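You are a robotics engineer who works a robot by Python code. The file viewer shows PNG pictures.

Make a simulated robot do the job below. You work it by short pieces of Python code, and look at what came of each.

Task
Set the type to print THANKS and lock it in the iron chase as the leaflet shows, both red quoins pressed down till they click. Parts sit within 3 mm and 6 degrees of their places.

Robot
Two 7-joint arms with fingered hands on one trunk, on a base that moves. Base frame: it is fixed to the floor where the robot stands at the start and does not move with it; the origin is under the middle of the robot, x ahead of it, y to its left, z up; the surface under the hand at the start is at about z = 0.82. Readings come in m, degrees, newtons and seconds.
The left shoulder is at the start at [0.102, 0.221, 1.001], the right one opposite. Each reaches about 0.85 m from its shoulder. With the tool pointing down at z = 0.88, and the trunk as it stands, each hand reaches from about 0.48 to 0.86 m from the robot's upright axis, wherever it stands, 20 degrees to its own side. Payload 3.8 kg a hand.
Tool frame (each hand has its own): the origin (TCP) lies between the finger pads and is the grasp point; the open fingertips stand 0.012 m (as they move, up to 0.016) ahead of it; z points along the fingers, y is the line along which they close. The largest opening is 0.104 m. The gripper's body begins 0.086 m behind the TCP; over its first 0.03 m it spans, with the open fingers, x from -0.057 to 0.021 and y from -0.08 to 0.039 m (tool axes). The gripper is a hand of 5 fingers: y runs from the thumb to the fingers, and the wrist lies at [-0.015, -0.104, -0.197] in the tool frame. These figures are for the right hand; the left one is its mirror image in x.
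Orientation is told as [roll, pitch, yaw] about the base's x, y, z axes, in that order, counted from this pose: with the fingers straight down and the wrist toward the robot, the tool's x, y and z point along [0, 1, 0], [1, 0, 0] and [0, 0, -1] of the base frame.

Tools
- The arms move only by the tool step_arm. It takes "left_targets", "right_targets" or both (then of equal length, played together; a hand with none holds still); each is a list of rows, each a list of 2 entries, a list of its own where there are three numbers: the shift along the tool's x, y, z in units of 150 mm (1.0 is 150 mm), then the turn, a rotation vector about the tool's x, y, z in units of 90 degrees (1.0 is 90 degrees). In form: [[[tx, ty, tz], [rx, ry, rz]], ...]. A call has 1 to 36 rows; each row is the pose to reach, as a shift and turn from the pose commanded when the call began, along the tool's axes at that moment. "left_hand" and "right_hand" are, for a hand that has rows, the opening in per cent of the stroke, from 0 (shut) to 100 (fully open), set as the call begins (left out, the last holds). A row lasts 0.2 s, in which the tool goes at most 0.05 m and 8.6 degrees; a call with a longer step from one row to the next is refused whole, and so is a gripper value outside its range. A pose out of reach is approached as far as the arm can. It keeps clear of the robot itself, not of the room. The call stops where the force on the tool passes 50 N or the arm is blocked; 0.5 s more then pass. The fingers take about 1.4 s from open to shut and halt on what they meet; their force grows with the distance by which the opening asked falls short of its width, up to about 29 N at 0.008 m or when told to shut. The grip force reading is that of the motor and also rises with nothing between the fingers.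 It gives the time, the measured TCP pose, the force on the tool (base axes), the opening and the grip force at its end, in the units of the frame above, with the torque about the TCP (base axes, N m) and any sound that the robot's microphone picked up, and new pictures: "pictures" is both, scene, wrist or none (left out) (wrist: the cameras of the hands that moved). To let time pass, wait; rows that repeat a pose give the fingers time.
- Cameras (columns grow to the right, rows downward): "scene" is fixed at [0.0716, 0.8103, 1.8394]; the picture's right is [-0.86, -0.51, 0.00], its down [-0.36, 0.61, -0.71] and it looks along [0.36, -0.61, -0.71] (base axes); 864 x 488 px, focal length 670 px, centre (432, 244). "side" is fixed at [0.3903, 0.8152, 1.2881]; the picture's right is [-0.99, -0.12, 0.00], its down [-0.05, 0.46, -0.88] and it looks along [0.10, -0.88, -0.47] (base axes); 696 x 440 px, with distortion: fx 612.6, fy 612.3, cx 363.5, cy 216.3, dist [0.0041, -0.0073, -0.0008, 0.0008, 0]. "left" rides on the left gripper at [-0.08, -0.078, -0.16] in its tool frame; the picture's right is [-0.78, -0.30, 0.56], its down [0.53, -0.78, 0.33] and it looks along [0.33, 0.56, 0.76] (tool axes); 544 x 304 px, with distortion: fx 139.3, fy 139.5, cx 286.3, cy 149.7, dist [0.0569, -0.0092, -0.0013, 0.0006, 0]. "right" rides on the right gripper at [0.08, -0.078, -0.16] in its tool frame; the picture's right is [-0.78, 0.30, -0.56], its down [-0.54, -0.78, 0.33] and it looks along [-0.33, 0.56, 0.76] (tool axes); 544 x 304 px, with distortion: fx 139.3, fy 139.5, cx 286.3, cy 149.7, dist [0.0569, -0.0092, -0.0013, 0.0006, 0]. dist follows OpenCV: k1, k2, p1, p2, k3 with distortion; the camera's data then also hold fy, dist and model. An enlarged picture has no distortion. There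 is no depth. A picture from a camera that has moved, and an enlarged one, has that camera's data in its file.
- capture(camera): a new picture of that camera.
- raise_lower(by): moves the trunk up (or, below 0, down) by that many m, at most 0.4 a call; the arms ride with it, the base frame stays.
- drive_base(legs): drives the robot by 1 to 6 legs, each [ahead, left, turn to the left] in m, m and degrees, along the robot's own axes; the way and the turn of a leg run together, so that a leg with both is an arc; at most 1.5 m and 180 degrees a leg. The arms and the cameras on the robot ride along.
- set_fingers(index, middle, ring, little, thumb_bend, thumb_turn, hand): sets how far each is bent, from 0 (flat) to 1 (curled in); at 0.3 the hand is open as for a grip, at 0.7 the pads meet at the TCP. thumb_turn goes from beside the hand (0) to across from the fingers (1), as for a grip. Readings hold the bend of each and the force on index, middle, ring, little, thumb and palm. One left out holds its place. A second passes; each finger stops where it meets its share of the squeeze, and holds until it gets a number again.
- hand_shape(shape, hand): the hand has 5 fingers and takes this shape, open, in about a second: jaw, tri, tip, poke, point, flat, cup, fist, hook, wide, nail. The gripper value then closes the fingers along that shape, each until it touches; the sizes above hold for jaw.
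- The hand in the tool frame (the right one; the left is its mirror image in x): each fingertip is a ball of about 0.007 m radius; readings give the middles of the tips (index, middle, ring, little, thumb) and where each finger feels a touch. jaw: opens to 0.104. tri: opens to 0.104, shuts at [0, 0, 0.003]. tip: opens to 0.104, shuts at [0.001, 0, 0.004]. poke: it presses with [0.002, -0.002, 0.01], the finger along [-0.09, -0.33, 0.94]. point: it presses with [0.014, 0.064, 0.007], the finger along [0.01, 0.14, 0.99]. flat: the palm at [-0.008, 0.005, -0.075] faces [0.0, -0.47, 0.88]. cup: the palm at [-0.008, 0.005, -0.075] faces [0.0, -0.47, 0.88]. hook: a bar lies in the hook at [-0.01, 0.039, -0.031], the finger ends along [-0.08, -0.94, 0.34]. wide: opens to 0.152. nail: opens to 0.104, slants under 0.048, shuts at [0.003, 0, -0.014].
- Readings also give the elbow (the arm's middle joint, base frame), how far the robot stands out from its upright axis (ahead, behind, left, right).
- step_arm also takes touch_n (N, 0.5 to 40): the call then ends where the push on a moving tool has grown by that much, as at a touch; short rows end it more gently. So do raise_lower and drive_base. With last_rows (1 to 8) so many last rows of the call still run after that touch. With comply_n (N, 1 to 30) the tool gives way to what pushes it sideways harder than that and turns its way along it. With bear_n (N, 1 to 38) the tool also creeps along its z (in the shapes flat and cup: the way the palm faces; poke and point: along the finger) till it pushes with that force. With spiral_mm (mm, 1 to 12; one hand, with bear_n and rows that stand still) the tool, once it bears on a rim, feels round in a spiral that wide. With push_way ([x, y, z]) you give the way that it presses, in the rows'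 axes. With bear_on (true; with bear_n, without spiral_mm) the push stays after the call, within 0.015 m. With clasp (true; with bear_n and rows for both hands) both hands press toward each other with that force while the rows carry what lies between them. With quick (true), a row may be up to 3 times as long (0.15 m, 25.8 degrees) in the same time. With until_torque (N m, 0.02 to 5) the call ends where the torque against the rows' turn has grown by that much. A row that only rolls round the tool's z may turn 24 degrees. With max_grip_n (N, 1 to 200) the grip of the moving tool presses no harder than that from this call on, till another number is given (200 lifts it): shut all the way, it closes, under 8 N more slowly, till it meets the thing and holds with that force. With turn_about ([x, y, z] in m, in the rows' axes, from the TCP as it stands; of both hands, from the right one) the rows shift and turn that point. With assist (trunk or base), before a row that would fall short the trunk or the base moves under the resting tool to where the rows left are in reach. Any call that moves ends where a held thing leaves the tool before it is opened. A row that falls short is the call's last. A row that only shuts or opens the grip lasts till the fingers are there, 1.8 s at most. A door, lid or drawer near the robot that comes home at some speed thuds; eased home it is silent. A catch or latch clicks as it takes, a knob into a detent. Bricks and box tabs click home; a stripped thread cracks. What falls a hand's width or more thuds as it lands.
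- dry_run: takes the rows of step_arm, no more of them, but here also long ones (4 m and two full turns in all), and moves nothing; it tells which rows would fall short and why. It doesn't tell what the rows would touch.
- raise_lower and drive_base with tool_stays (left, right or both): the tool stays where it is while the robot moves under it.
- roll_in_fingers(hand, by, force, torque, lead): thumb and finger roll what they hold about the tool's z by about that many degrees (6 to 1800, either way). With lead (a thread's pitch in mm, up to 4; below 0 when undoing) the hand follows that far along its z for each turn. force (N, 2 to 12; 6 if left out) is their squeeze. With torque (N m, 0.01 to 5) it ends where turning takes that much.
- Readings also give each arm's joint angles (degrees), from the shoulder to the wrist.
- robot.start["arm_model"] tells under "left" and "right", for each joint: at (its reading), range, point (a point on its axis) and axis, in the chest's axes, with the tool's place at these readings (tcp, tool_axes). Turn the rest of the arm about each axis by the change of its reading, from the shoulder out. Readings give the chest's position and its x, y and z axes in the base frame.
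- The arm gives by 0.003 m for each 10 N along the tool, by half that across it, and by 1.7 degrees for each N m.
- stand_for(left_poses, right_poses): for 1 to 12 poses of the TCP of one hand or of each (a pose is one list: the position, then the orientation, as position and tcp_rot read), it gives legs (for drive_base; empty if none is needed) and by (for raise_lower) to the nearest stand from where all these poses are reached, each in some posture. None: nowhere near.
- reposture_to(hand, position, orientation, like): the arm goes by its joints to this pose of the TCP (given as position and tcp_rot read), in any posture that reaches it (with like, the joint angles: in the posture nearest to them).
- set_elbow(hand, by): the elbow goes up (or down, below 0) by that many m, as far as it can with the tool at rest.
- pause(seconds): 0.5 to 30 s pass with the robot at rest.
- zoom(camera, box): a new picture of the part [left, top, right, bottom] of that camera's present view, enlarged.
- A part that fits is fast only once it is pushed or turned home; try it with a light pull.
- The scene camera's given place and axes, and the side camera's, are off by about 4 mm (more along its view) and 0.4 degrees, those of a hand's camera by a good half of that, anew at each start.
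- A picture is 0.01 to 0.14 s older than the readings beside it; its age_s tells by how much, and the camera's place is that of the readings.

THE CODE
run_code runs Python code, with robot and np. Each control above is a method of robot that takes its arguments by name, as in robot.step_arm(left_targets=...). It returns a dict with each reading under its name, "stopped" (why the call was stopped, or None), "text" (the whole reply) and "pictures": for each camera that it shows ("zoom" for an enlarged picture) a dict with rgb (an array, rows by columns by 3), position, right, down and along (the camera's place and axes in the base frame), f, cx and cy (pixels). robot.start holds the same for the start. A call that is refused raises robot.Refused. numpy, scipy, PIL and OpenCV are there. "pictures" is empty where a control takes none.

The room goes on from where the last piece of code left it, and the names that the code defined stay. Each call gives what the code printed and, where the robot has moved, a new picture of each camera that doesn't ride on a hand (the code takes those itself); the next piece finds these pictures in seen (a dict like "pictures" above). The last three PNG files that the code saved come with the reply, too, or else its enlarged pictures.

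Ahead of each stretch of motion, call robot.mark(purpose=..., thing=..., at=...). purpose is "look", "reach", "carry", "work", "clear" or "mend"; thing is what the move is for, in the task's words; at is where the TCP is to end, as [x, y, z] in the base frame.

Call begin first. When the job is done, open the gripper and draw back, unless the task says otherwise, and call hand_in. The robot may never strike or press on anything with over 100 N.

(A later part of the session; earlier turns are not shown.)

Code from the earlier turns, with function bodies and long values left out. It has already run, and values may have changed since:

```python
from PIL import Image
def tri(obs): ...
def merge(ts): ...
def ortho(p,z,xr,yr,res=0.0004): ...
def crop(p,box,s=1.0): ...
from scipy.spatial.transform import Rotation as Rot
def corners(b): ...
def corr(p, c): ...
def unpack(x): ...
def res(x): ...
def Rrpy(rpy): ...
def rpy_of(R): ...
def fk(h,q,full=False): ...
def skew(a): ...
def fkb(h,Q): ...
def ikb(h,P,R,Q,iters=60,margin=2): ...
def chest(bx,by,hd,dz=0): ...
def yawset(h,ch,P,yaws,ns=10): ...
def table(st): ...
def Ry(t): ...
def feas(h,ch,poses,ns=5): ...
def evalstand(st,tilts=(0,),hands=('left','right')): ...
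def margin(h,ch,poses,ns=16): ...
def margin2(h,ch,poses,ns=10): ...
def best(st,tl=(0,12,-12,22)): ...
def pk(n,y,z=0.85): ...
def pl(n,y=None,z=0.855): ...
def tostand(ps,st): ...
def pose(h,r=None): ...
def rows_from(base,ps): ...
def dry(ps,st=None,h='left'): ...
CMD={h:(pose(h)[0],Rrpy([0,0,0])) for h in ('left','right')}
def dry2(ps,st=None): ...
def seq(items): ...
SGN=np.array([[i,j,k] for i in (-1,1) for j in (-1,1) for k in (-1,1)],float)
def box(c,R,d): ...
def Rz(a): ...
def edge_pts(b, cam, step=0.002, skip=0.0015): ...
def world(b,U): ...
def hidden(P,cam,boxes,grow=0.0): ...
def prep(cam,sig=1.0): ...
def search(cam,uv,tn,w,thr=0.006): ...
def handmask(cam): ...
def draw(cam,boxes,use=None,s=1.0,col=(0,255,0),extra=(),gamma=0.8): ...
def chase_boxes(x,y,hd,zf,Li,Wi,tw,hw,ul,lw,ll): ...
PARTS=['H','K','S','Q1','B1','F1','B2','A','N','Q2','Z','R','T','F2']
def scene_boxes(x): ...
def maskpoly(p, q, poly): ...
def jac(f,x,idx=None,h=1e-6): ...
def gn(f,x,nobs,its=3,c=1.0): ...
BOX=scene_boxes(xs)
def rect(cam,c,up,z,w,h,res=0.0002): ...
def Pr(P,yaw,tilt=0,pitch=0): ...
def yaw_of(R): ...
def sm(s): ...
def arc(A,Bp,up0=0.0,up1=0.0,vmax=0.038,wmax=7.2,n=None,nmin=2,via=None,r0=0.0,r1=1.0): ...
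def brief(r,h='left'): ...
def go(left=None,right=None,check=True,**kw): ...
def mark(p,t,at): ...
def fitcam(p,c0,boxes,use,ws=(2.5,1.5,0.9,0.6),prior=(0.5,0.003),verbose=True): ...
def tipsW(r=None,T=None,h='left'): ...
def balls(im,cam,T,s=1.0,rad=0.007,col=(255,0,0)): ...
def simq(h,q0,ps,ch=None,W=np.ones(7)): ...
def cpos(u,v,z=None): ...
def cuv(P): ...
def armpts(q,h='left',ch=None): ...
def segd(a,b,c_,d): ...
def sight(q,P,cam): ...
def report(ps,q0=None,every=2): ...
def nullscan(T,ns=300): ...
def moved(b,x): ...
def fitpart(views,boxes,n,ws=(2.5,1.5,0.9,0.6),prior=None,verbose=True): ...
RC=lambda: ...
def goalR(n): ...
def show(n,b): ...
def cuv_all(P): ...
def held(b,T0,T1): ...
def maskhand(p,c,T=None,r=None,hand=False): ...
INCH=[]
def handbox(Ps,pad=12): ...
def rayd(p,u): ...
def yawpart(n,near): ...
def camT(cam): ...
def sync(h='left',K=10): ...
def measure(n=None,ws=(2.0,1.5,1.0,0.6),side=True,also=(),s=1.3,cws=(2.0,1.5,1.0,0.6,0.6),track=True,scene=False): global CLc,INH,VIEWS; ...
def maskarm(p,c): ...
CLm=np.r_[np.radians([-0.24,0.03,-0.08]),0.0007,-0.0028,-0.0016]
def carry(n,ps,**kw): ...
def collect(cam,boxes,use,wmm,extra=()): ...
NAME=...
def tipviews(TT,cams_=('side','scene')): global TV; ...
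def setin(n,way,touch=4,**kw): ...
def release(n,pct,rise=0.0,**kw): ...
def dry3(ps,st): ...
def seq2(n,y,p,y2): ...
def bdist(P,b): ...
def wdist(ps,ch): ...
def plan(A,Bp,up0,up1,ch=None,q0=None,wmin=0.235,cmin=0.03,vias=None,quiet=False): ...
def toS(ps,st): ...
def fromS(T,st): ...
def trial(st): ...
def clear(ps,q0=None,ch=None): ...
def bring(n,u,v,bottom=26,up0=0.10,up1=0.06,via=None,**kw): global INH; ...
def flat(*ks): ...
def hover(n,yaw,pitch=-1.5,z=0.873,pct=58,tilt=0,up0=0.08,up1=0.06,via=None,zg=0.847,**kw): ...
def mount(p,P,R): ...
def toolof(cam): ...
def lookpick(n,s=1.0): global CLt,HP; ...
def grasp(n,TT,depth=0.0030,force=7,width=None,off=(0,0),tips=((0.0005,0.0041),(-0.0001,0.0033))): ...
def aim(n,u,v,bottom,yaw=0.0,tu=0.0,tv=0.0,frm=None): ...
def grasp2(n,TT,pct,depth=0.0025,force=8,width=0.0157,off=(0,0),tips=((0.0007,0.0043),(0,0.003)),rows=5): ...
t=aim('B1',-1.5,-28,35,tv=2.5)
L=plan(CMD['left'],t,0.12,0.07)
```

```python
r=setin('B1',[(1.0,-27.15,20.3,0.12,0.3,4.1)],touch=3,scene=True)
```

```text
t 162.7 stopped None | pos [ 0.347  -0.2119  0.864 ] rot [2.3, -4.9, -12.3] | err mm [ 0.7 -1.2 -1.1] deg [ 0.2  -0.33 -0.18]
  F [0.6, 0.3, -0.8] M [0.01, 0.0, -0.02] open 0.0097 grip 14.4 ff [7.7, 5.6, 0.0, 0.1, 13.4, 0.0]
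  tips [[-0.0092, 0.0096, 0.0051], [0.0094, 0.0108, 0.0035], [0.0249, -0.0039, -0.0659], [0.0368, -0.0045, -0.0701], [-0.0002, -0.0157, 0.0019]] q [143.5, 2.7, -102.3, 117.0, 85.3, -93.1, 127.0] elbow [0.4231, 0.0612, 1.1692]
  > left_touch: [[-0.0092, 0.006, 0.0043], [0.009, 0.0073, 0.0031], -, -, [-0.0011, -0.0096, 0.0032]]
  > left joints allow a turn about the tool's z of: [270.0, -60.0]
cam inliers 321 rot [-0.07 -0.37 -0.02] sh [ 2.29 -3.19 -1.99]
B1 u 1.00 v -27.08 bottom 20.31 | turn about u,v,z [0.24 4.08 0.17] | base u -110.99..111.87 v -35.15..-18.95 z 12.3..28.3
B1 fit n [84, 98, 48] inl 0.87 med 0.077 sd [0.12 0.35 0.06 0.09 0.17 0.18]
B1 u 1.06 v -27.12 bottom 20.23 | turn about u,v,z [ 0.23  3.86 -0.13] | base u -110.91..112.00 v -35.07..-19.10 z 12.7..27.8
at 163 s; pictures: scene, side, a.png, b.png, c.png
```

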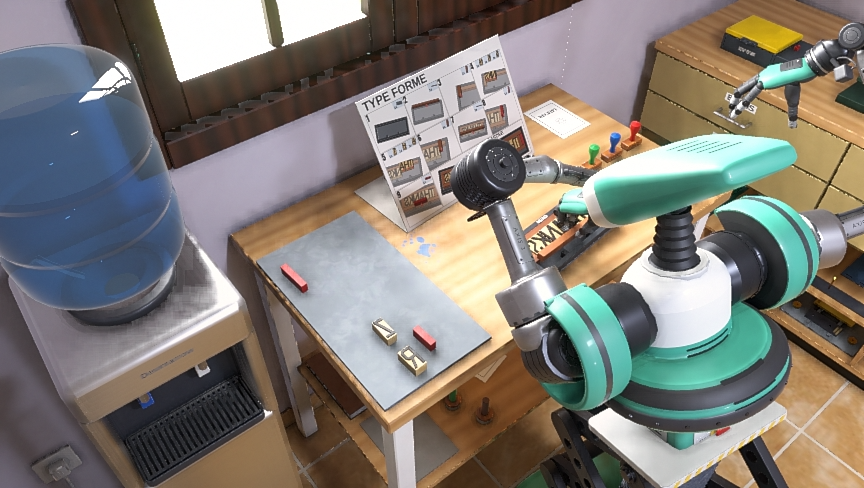

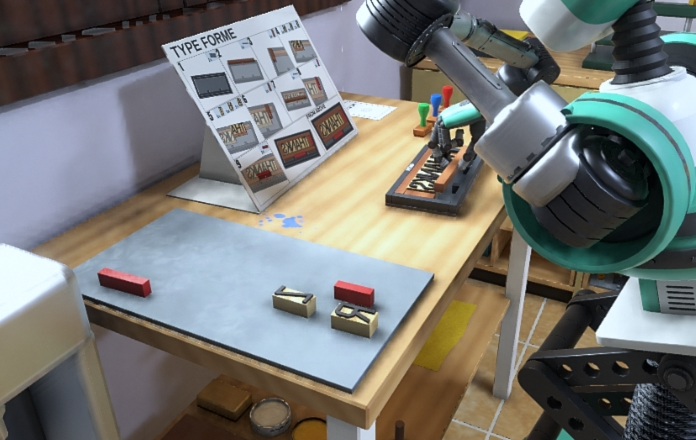

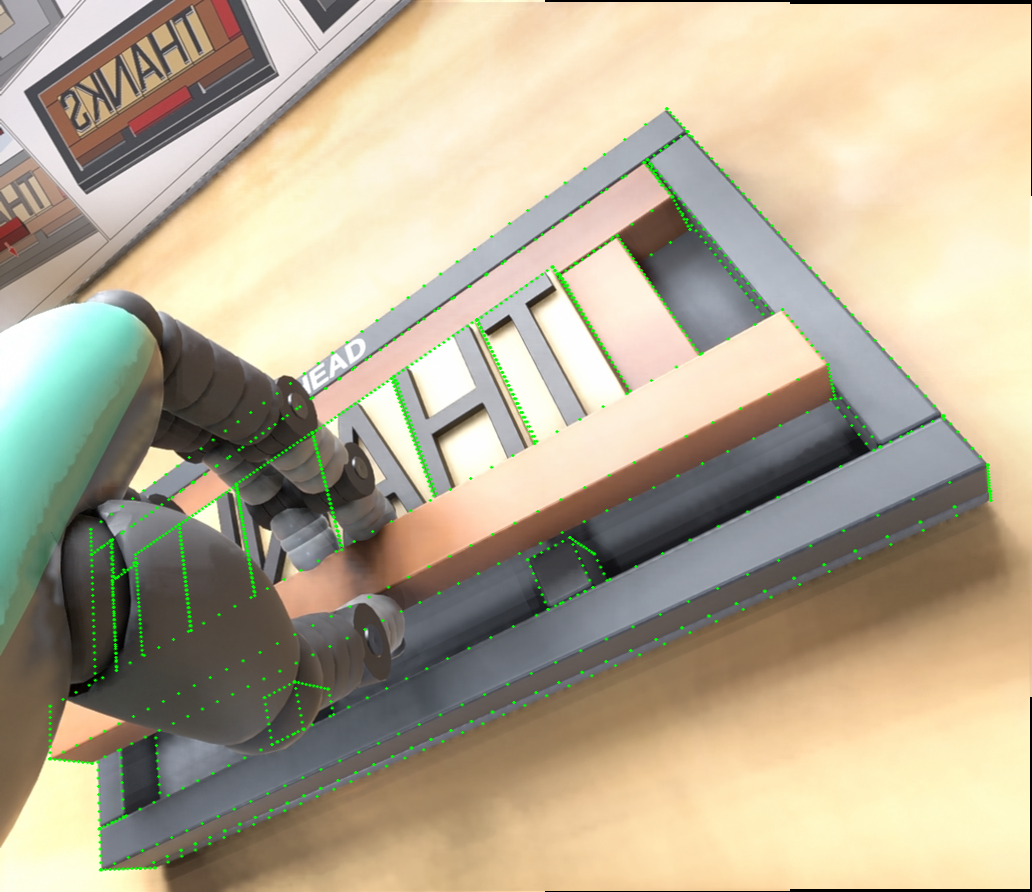

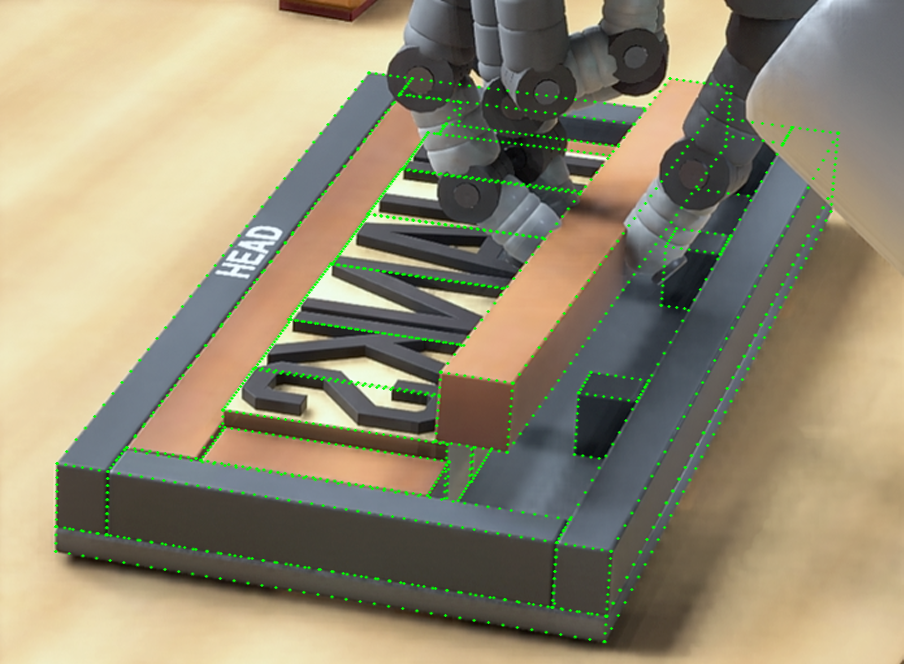

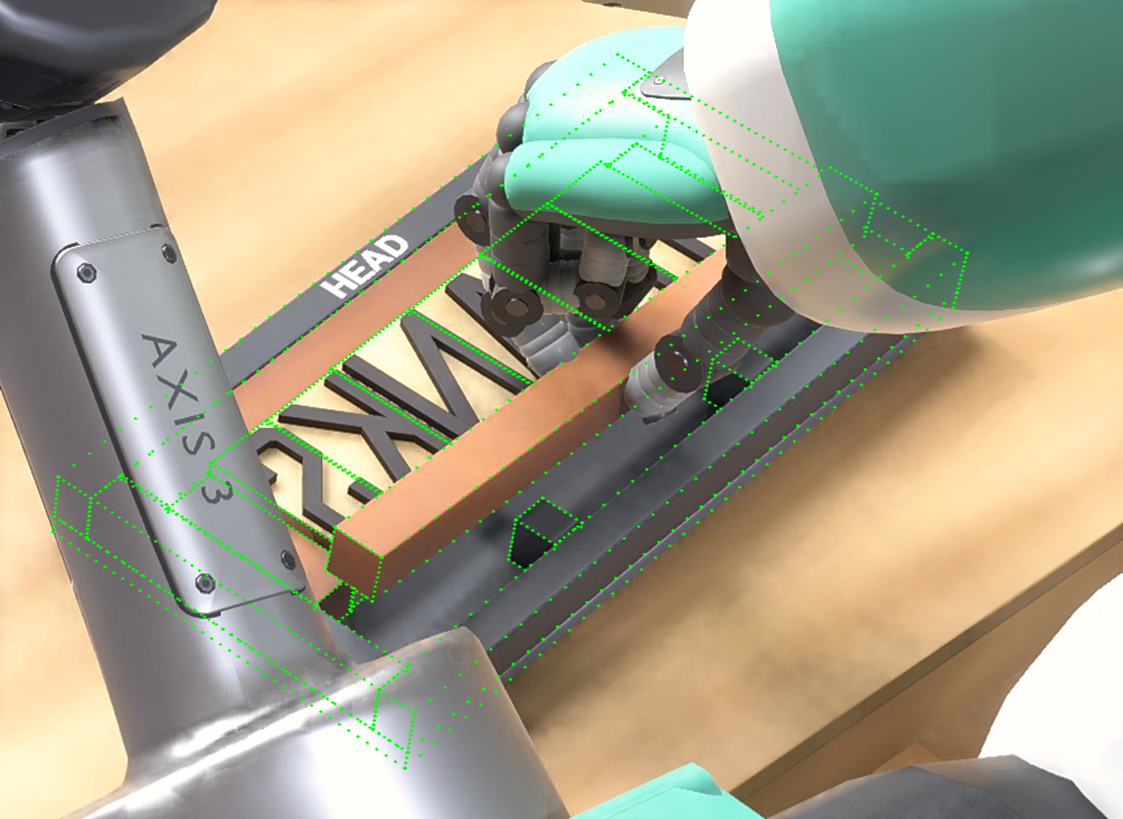

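```python
r=release('B1',22,rise=0.0,scene=True,ws=(3,2,1.5,1,0.6))
```

```text
t 164.2 stopped None | pos [ 0.3452 -0.2112  0.8645] rot [2.3, -4.9, -12.3] | err mm [-1.1 -0.5 -0.6] deg [ 0.2  -0.33 -0.18]
  F [-0.4, -0.1, -0.3] M [-0.02, -0.02, 0.0] open 0.0224 grip 0.0 ff [0.0, 0.0, 0.0, 0.0, 0.0, 0.0]
  tips [[-0.0088, 0.0193, 0.0043], [0.0094, 0.0179, 0.0044], [0.0246, -0.0064, -0.0569], [0.0364, -0.0077, -0.0639], [0.0001, -0.0206, 0.0023]] q [143.5, 2.8, -102.3, 117.1, 85.3, -93.1, 127.2] elbow [0.4231, 0.0612, 1.1692]
  > left joints allow a turn about the tool's z of: [270.0, -60.0]
cam inliers 354 rot [-0.07 -0.35 -0.03] sh [ 2.26 -3.14 -2.07]
B1 fit n [71, 73, 46] inl 0.88 med 0.06 sd [0.11 0.11 0.07 0.29 0.73 0.28]
B1 u 0.29 v -27.41 bottom -0.01 | turn about u,v,z [-0.03  0.   -0.21] | base u -111.43..112.01 v -35.58..-19.24 z -0.0..-0.0
at 164 s; pictures: scene, side, a.png, b.png, c.png
```

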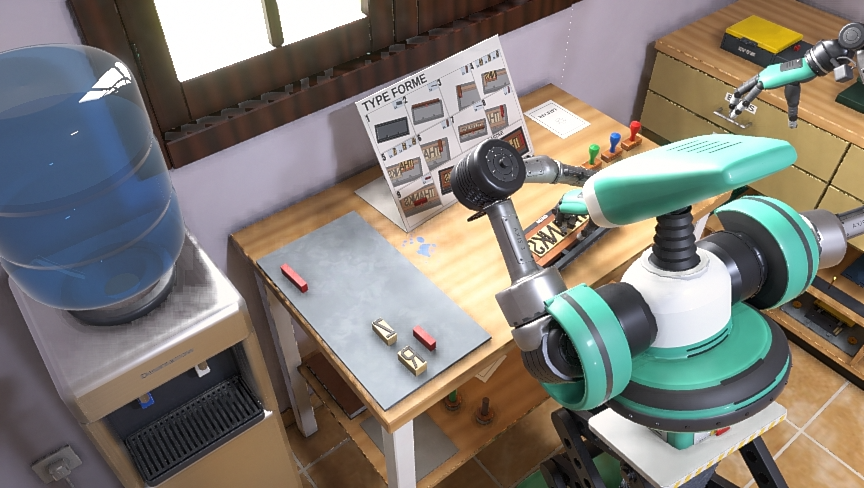

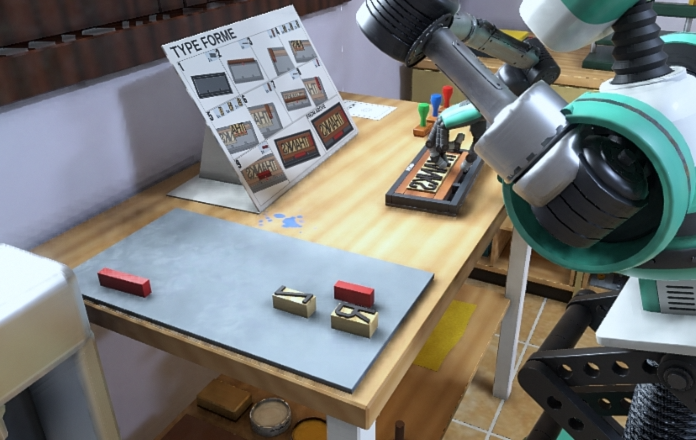

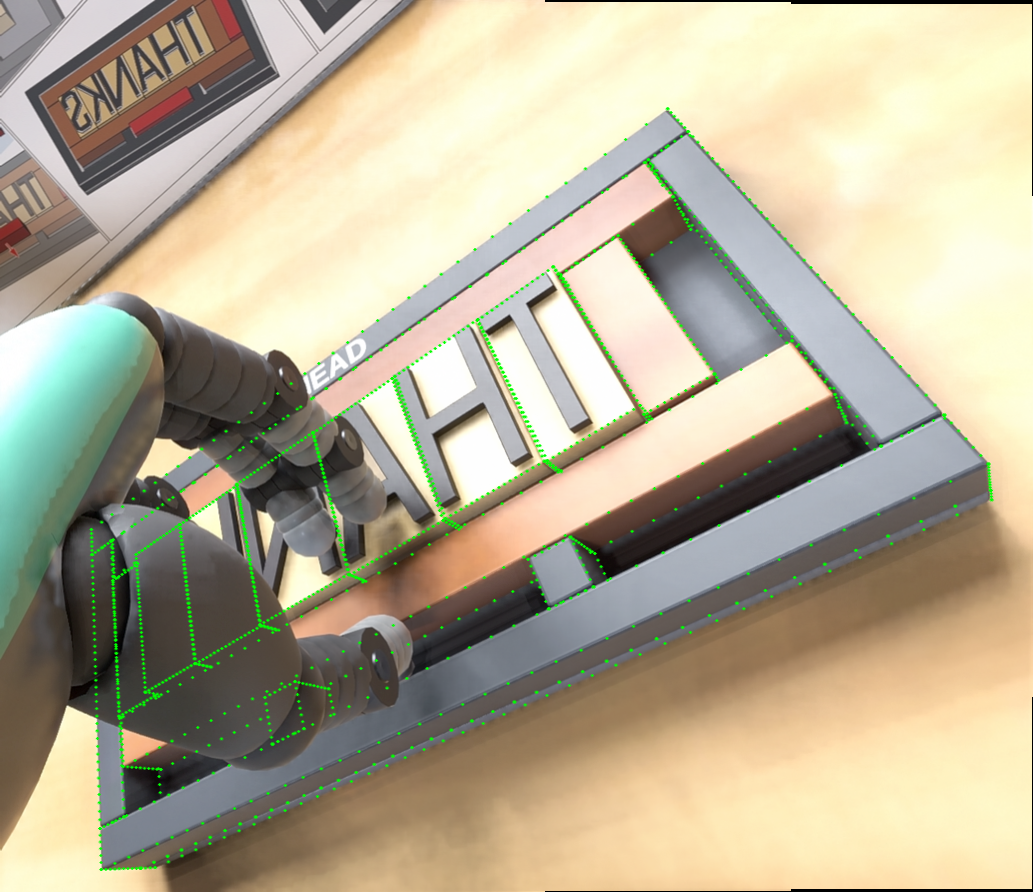

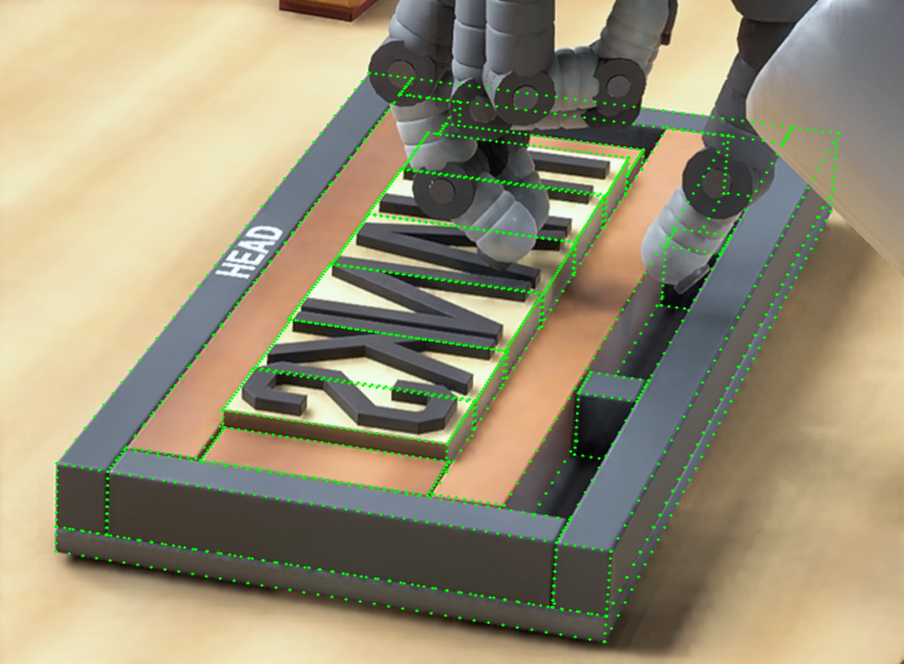

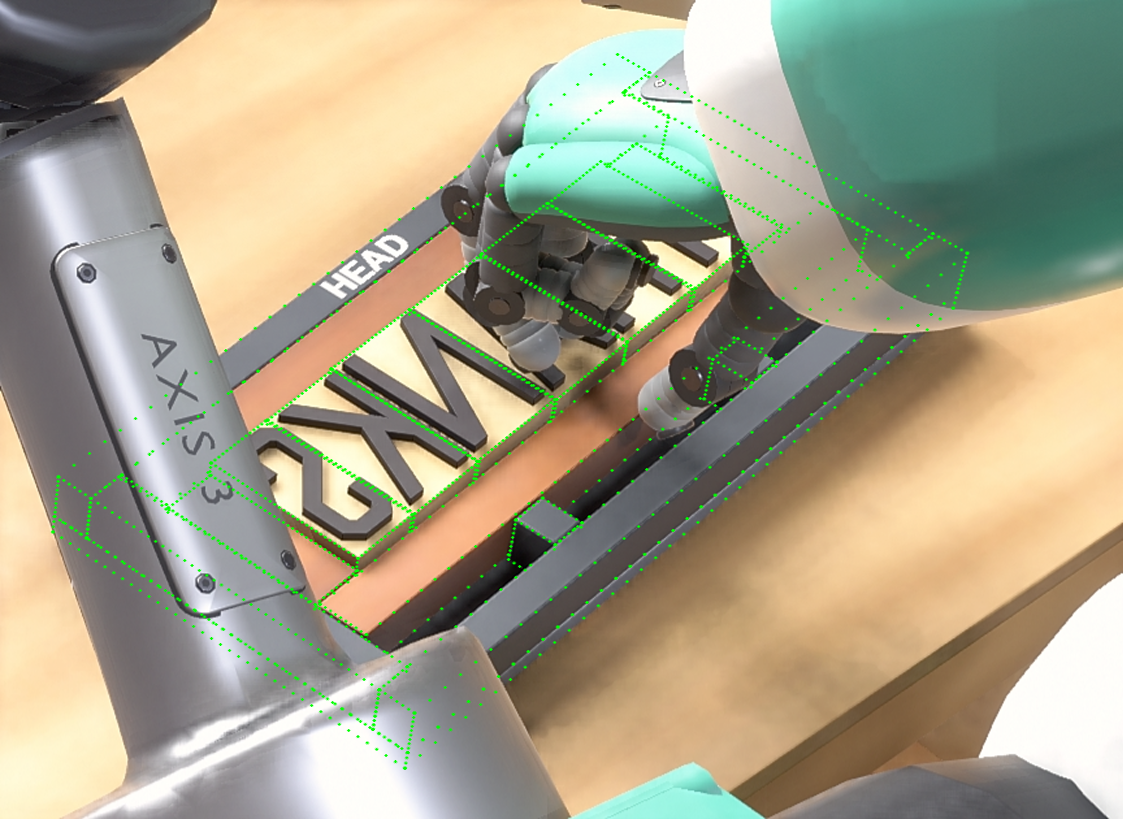

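```python
flat('B1')
print(rpy_of(aim('Q2',104,7,25,frm=Pr([*BOX['Q2'][0][:2],0.849],-106.7+1.2,0,-4))[1]))
r=hover('Q2',-106.7+1.2,pitch=-4,z=0.876,pct=22,zg=0.849)
if r is not None and not r['stopped']:
    TT=lookpick('Q2'); tipviews(TT)
```

```text
[  -0.       -4.     -103.0923]
plan (0.16, 0, 1) rows 18 {'leaflet': (0.19, 'hand', 9), 'cooler': (0.149, 'wrist', 17), 'bottle': (0.19, 'wrist', 16), 'tray': (0.131, 'wrist', 17)}
clearance {'leaflet': (0.19, 'hand', 9), 'cooler': (0.143, 'wrist', 18), 'bottle': (0.19, 'wrist', 16), 'tray': (0.104, 'wrist', 18)}
every row is in reach
t 168.3 stopped None | pos [0.4788 0.1741 0.8767] rot [0.1, -4.2, -105.2] | err mm [0.6 0.4 0.7] deg [-0.22 -0.04  0.31]
  F [-0.1, -0.3, -0.2] M [-0.04, 0.02, 0.0] open 0.0224 grip 0.0 ff [0.1, 0.1, 0.0, 0.1, 0.0, 0.0]
  tips [[-0.0088, 0.0193, 0.0043], [0.0094, 0.0179, 0.0044], [0.0248, -0.0072, -0.0544], [0.0358, -0.0081, -0.061], [0.0001, -0.0206, 0.0023]] q [142.6, 116.2, -104.4, 128.7, 124.2, -89.4, -54.7] elbow [0.2855, 0.4733, 0.94]
  > left joints allow a turn about the tool's z of: [80.0, -40.0]
cam fit: n 252 inl 0.77 med mm 0.111 rot [-0.23 -0.17 -0.08] sh [ 0.45 -2.58 -1.46]
true-read [ 0.1 -0.8 -1.1] true-cmd [ 0.7 -0.4 -0.4] rot [-0.41 -0.21  0.11]
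at 168 s; pictures: scene, side, a.png, b.png
```

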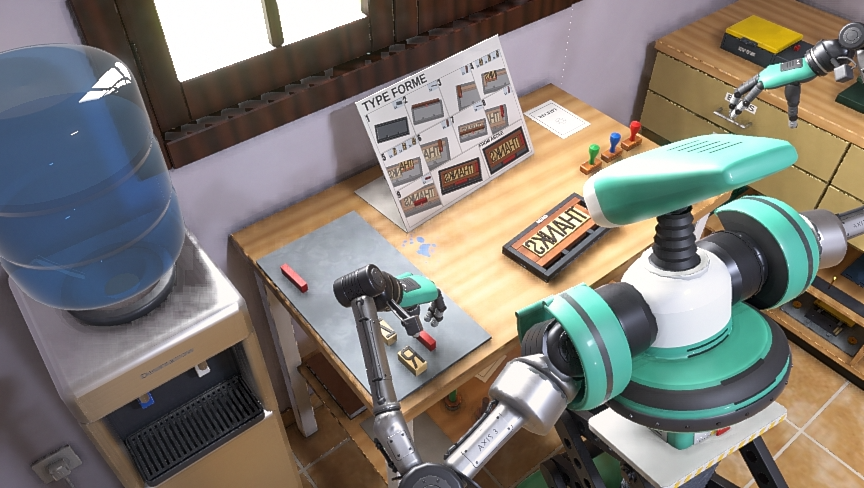

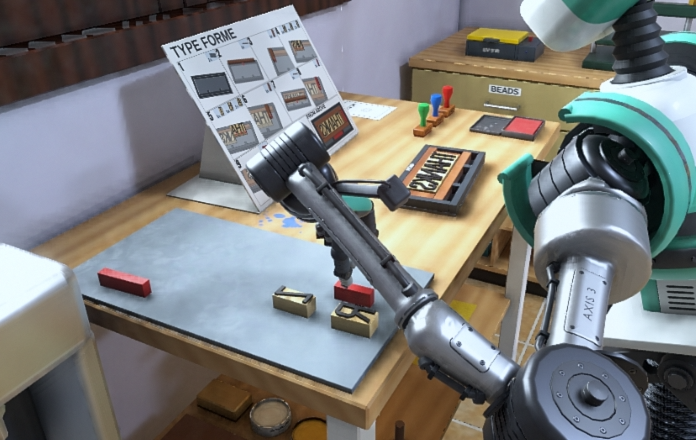

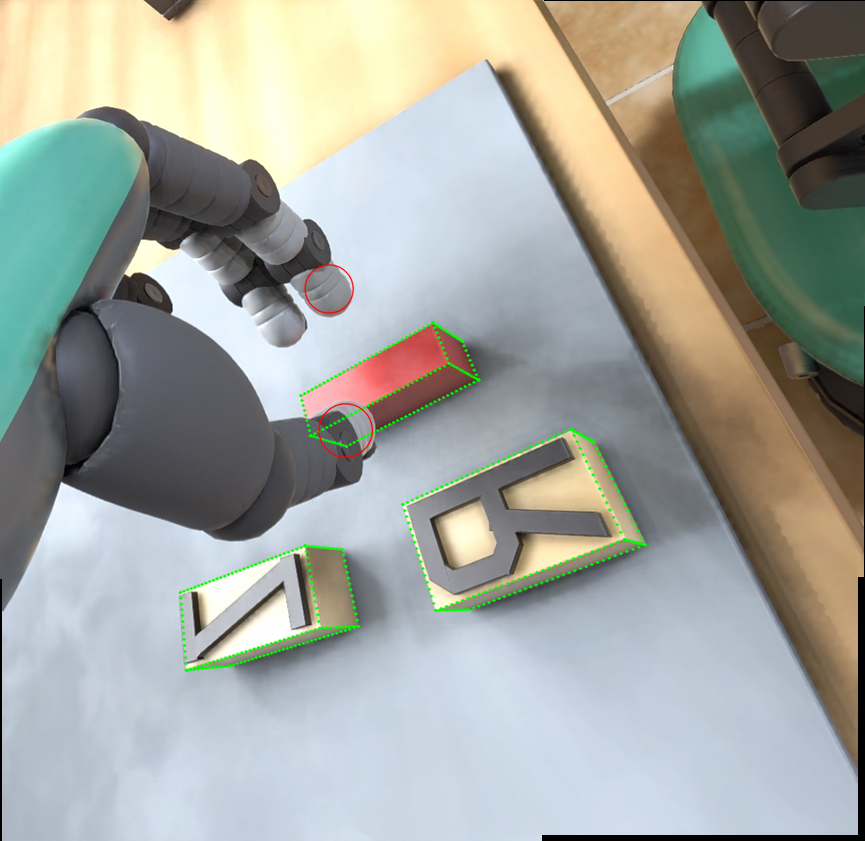

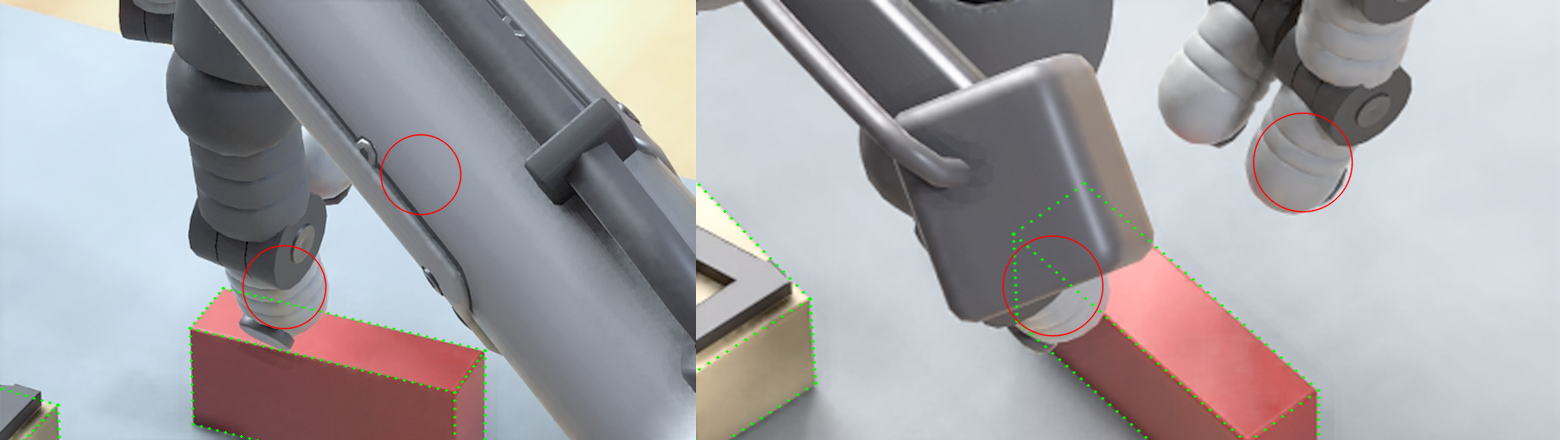

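```python
r=grasp2('Q2',TT,22,depth=0.003,width=0.0137,off=CMD['left'][1][:2,1]*0.0013,rows=4)
if r is not None:
    r=go([CMD['left']],left_hand=0,max_grip_n=11)
    TT=lookpick('Q2')
    bs={k:BOX[k] for k in PARTS if k not in INCH}; V=[corr(HP,CLt)]
    Qfit=fitpart(V,bs,'Q2',ws=(4,3,2,1,0.6),prior=[0.05,0.05,0.1,0.004,0.004,0.001])
    print(Qfit[0],np.degrees(Rot.from_matrix(Qfit[1]).as_euler('xyz'))); bs['Q2']=Qfit; Image.fromarray(draw(V[0],bs)).save('a.png')
```

```text
descent [ -1.5  -1.  -26.7]
t 169.5 stopped None | pos [0.4769 0.175  0.8497] rot [0.0, -4.1, -105.7] | err mm [0.1 2.3 0.4] deg [-0.1   0.03 -0.2 ]
  F [-0.1, -0.5, -0.1] M [-0.02, -0.03, 0.03] open 0.0224 grip 0.1 ff [0.0, 0.1, 0.0, 0.0, 0.1, 0.1]
  tips [[-0.0088, 0.0193, 0.0043], [0.0094, 0.0179, 0.0044], [0.0248, -0.0072, -0.0544], [0.0358, -0.0081, -0.061], [0.0001, -0.0206, 0.0023]] q [140.2, 117.8, -107.0, 129.8, 122.0, -86.8, -57.8] elbow [0.2762, 0.4766, 0.9402]
  > left joints allow a turn about the tool's z of: [90.0, -40.0]
t 170.6 stopped None | pos [0.4771 0.175  0.8493] rot [0.0, -4.1, -105.7] | err mm [0.3 2.3 0. ] deg [-0.1   0.03 -0.2 ]
  F [-0.3, -0.9, -0.7] M [-0.03, 0.0, 0.01] open 0.0116 grip 10.3 ff [4.3, 4.4, 0.1, 0.1, 8.9, 0.0]
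  tips [[-0.0086, 0.0121, 0.0037], [0.0086, 0.0123, 0.0043], [0.0248, -0.0062, -0.0585], [0.0356, -0.0085, -0.0637], [0.0002, -0.0122, 0.0036]] q [140.1, 117.9, -107.0, 129.8, 121.9, -86.7, -57.8] elbow [0.2726, 0.4746, 0.9416]
  > left_touch: [[-0.009, 0.0084, 0.0027], [0.0083, 0.0064, 0.003], -, -, [0.0007, -0.0072, 0.0032]]
  > left joints allow a turn about the tool's z of: [90.0, -40.0]
cam fit: n 184 inl 0.63 med mm 0.118 rot [-0.36  0.31 -0.1 ] sh [ 0.94 -2.99  0.87]
true-read [ 0.6 -3.5 -2.6] true-cmd [ 0.9 -1.2 -2.6] rot [ 0.15  0.11 -0.39]
Q2 fit n [56] inl 0.7 med 0.119 sd [0.81 0.8  0.67 0.24 0.58 0.93]
[0.4782 0.1734 0.8384] [  4.7839  -0.2352 -14.3578]
at 171 s; pictures: scene, side, a.png
```

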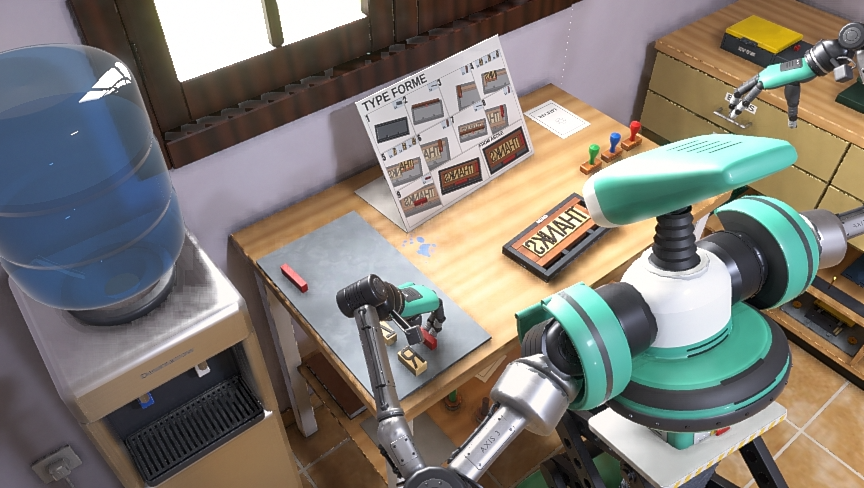

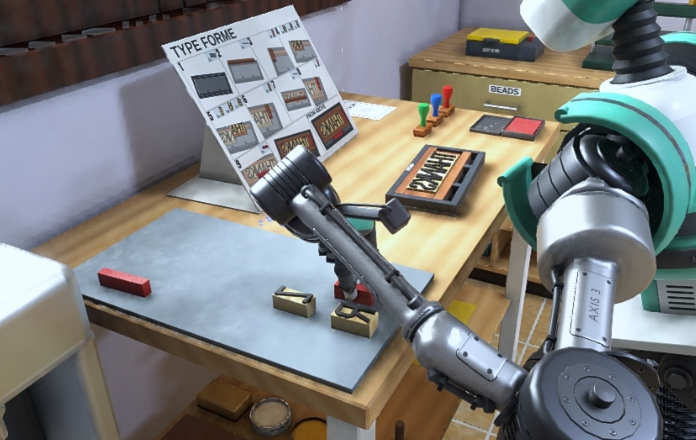

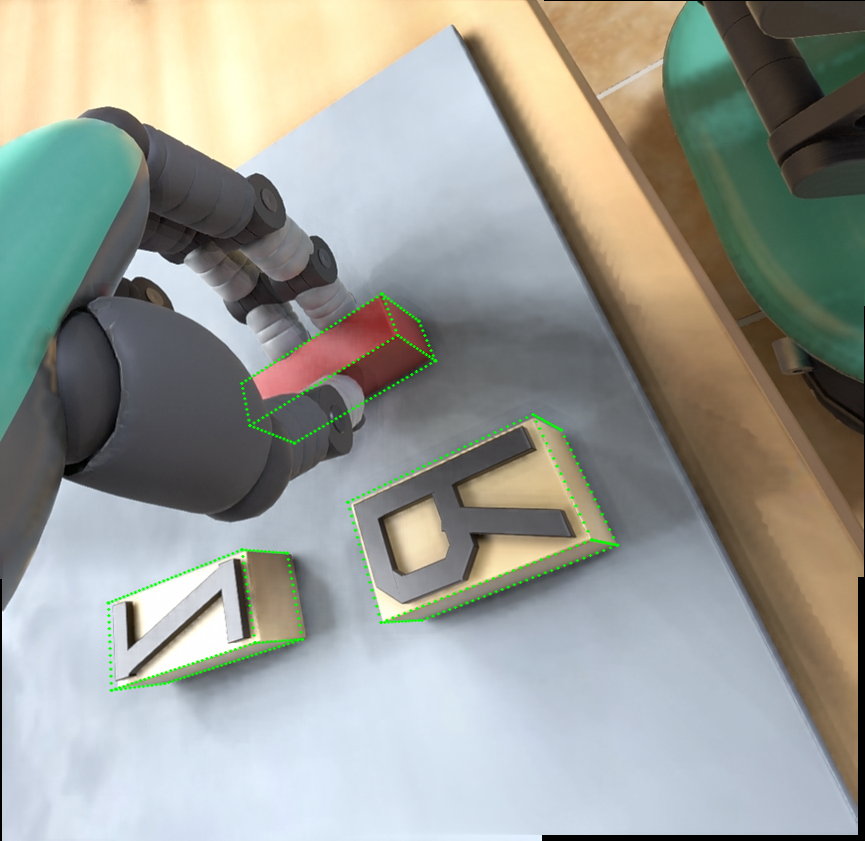

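```python
bs={k:BOX[k] for k in PARTS if k not in INCH}; bs['Q2']=Qfit
CLt=fitcam(HP,CLm,bs,['Z','R'],ws=(3.5,2.5,1.5,1.0,0.6)); cam=corr(HP,CLt); TT=toolof(cam)
print('true-cmd',((TT[0]-CMD['left'][0])*1000).round(1),np.degrees(Rot.from_matrix(TT[1]@CMD['left'][1].T).as_rotvec()).round(2))
Qfit=fitpart([cam],bs,'Q2',ws=(3,2,1,0.6),prior=[0.05,0.05,0.1,0.004,0.004,0.001])
print(Qfit[0],np.degrees(Rot.from_matrix(Qfit[1]).as_euler('xyz'))); bs['Q2']=Qfit; Image.fromarray(draw(cam,bs)).save('a.png')
Qh=held(Qfit,TT,CMD['left']); print('in tool',CMD['left'][1].T@(Qh[0]-CMD['left'][0]))
BOX['Q2']=Qh; t=aim('Q2',104,6.8,26); print(t[0],rpy_of(t[1]))
L=plan(CMD['left'],t,0.10,0.06)
print(robot.dry_run(left_targets=rows_from(CMD['left'],L+[aim('Q2',104,6.8,7)]))['text'])
```

```text
cam fit: n 169 inl 0.78 med mm 0.103 rot [-0.21  0.25 -0.21] sh [-0.14 -3.77 -2.03]
true-cmd [ 0.4 -0.6  0.6] [-0.02  0.22 -0.37]
Q2 fit n [54] inl 0.61 med 0.149 sd [0.78 0.87 0.75 0.26 0.59 0.95]
[0.4782 0.1724 0.8387] [  5.7323   0.0351 -14.3831]
in tool [ 0.001  -0.0014  0.0111]
[ 0.3523 -0.3199  0.8754] [  -0.0193   -9.8042 -105.7793]
plan (0, 0, 1) rows 18 {'leaflet': (0.195, 'hand', 17), 'cooler': (0.146, 'wrist', 0), 'bottle': (0.192, 'wrist', 0), 'tray': (0.111, 'wrist', 0)}
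every row is in reach
left fingertips at the last pose, as now bent (base frame): [[0.34, -0.33, 0.854], [0.357, -0.334, 0.854], [0.381, -0.311, 0.912], [0.392, -0.312, 0.918], [0.355, -0.309, 0.851]]
at 171 s; pictures: scene, side, a.png
```

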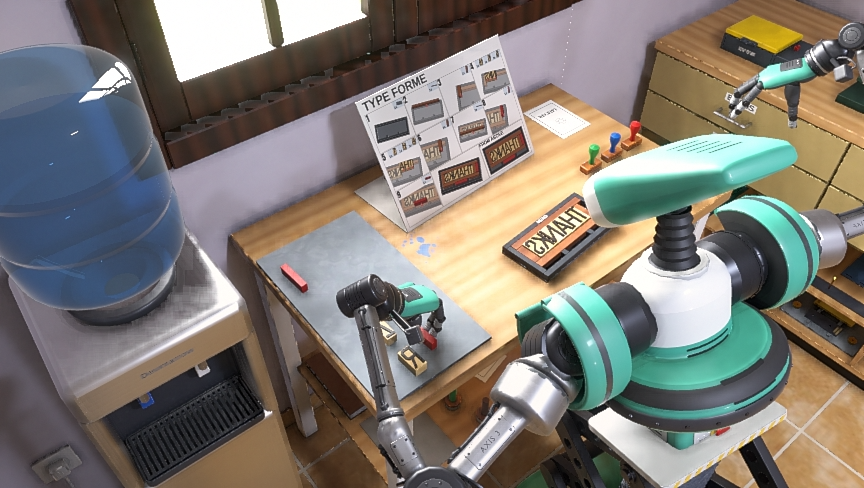

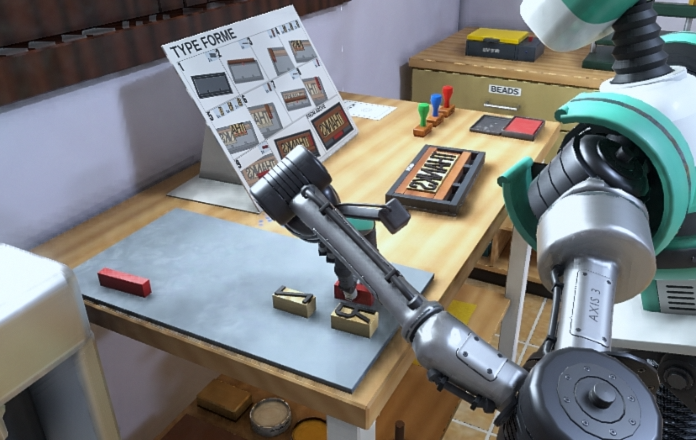

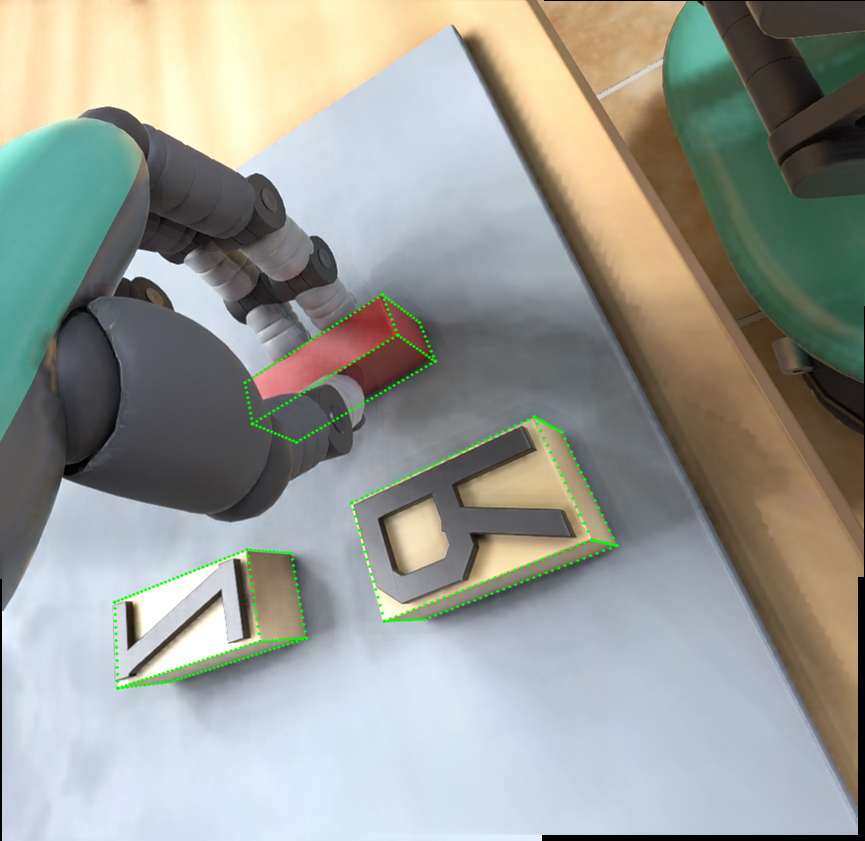

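```python
INH=None
mark('carry',NAME['Q2'],t[0]); r=carry('Q2',L)
measure('Q2',ws=(4,3,2,1.2,0.7),cws=(3,2,1.5,1,0.6),scene=True)
```

```text
t 174.8 stopped None | pos [ 0.3525 -0.3198  0.875 ] rot [-0.1, -9.8, -105.7] | err mm [ 0.2  0.1 -0.4] deg [0.03 0.08 0.07]
  F [0.3, 0.4, 0.0] M [-0.02, -0.01, -0.02] open 0.011 grip 10.9 ff [4.9, 5.3, 0.0, 0.0, 10.3, 0.0]
  tips [[-0.0084, 0.0118, 0.0025], [0.0095, 0.0127, 0.0029], [0.025, -0.0045, -0.065], [0.0374, -0.0056, -0.0693], [0.0002, -0.0122, 0.0036]] q [134.8, 17.6, -109.5, 103.3, 110.0, -27.9, 3.9] elbow [0.476, 0.1209, 1.1259]
  > left_touch: [[-0.0086, 0.007, 0.0035], [0.0087, 0.0072, 0.003], -, -, [-0.0003, -0.0067, 0.0028]]
  > left joints allow a turn about the tool's z of: [130.0, -10.0]
cam inliers 212 rot [-0.11 -0.14  0.09] sh [ 1.22 -2.96 -1.67]
Q2 fit n [42, 16] inl 0.6 med 0.125 sd [1.21 0.7  0.6  0.28 1.12 1.29]
Q2 u 104.40 v 8.08 bottom 26.34 | turn about u,v,z [-0.17 -3.34 -2.16] | base u 97.23..112.75 v -17.36..33.43 z 25.9..26.8
at 175 s; pictures: scene, side, a.png, b.png, c.png
```

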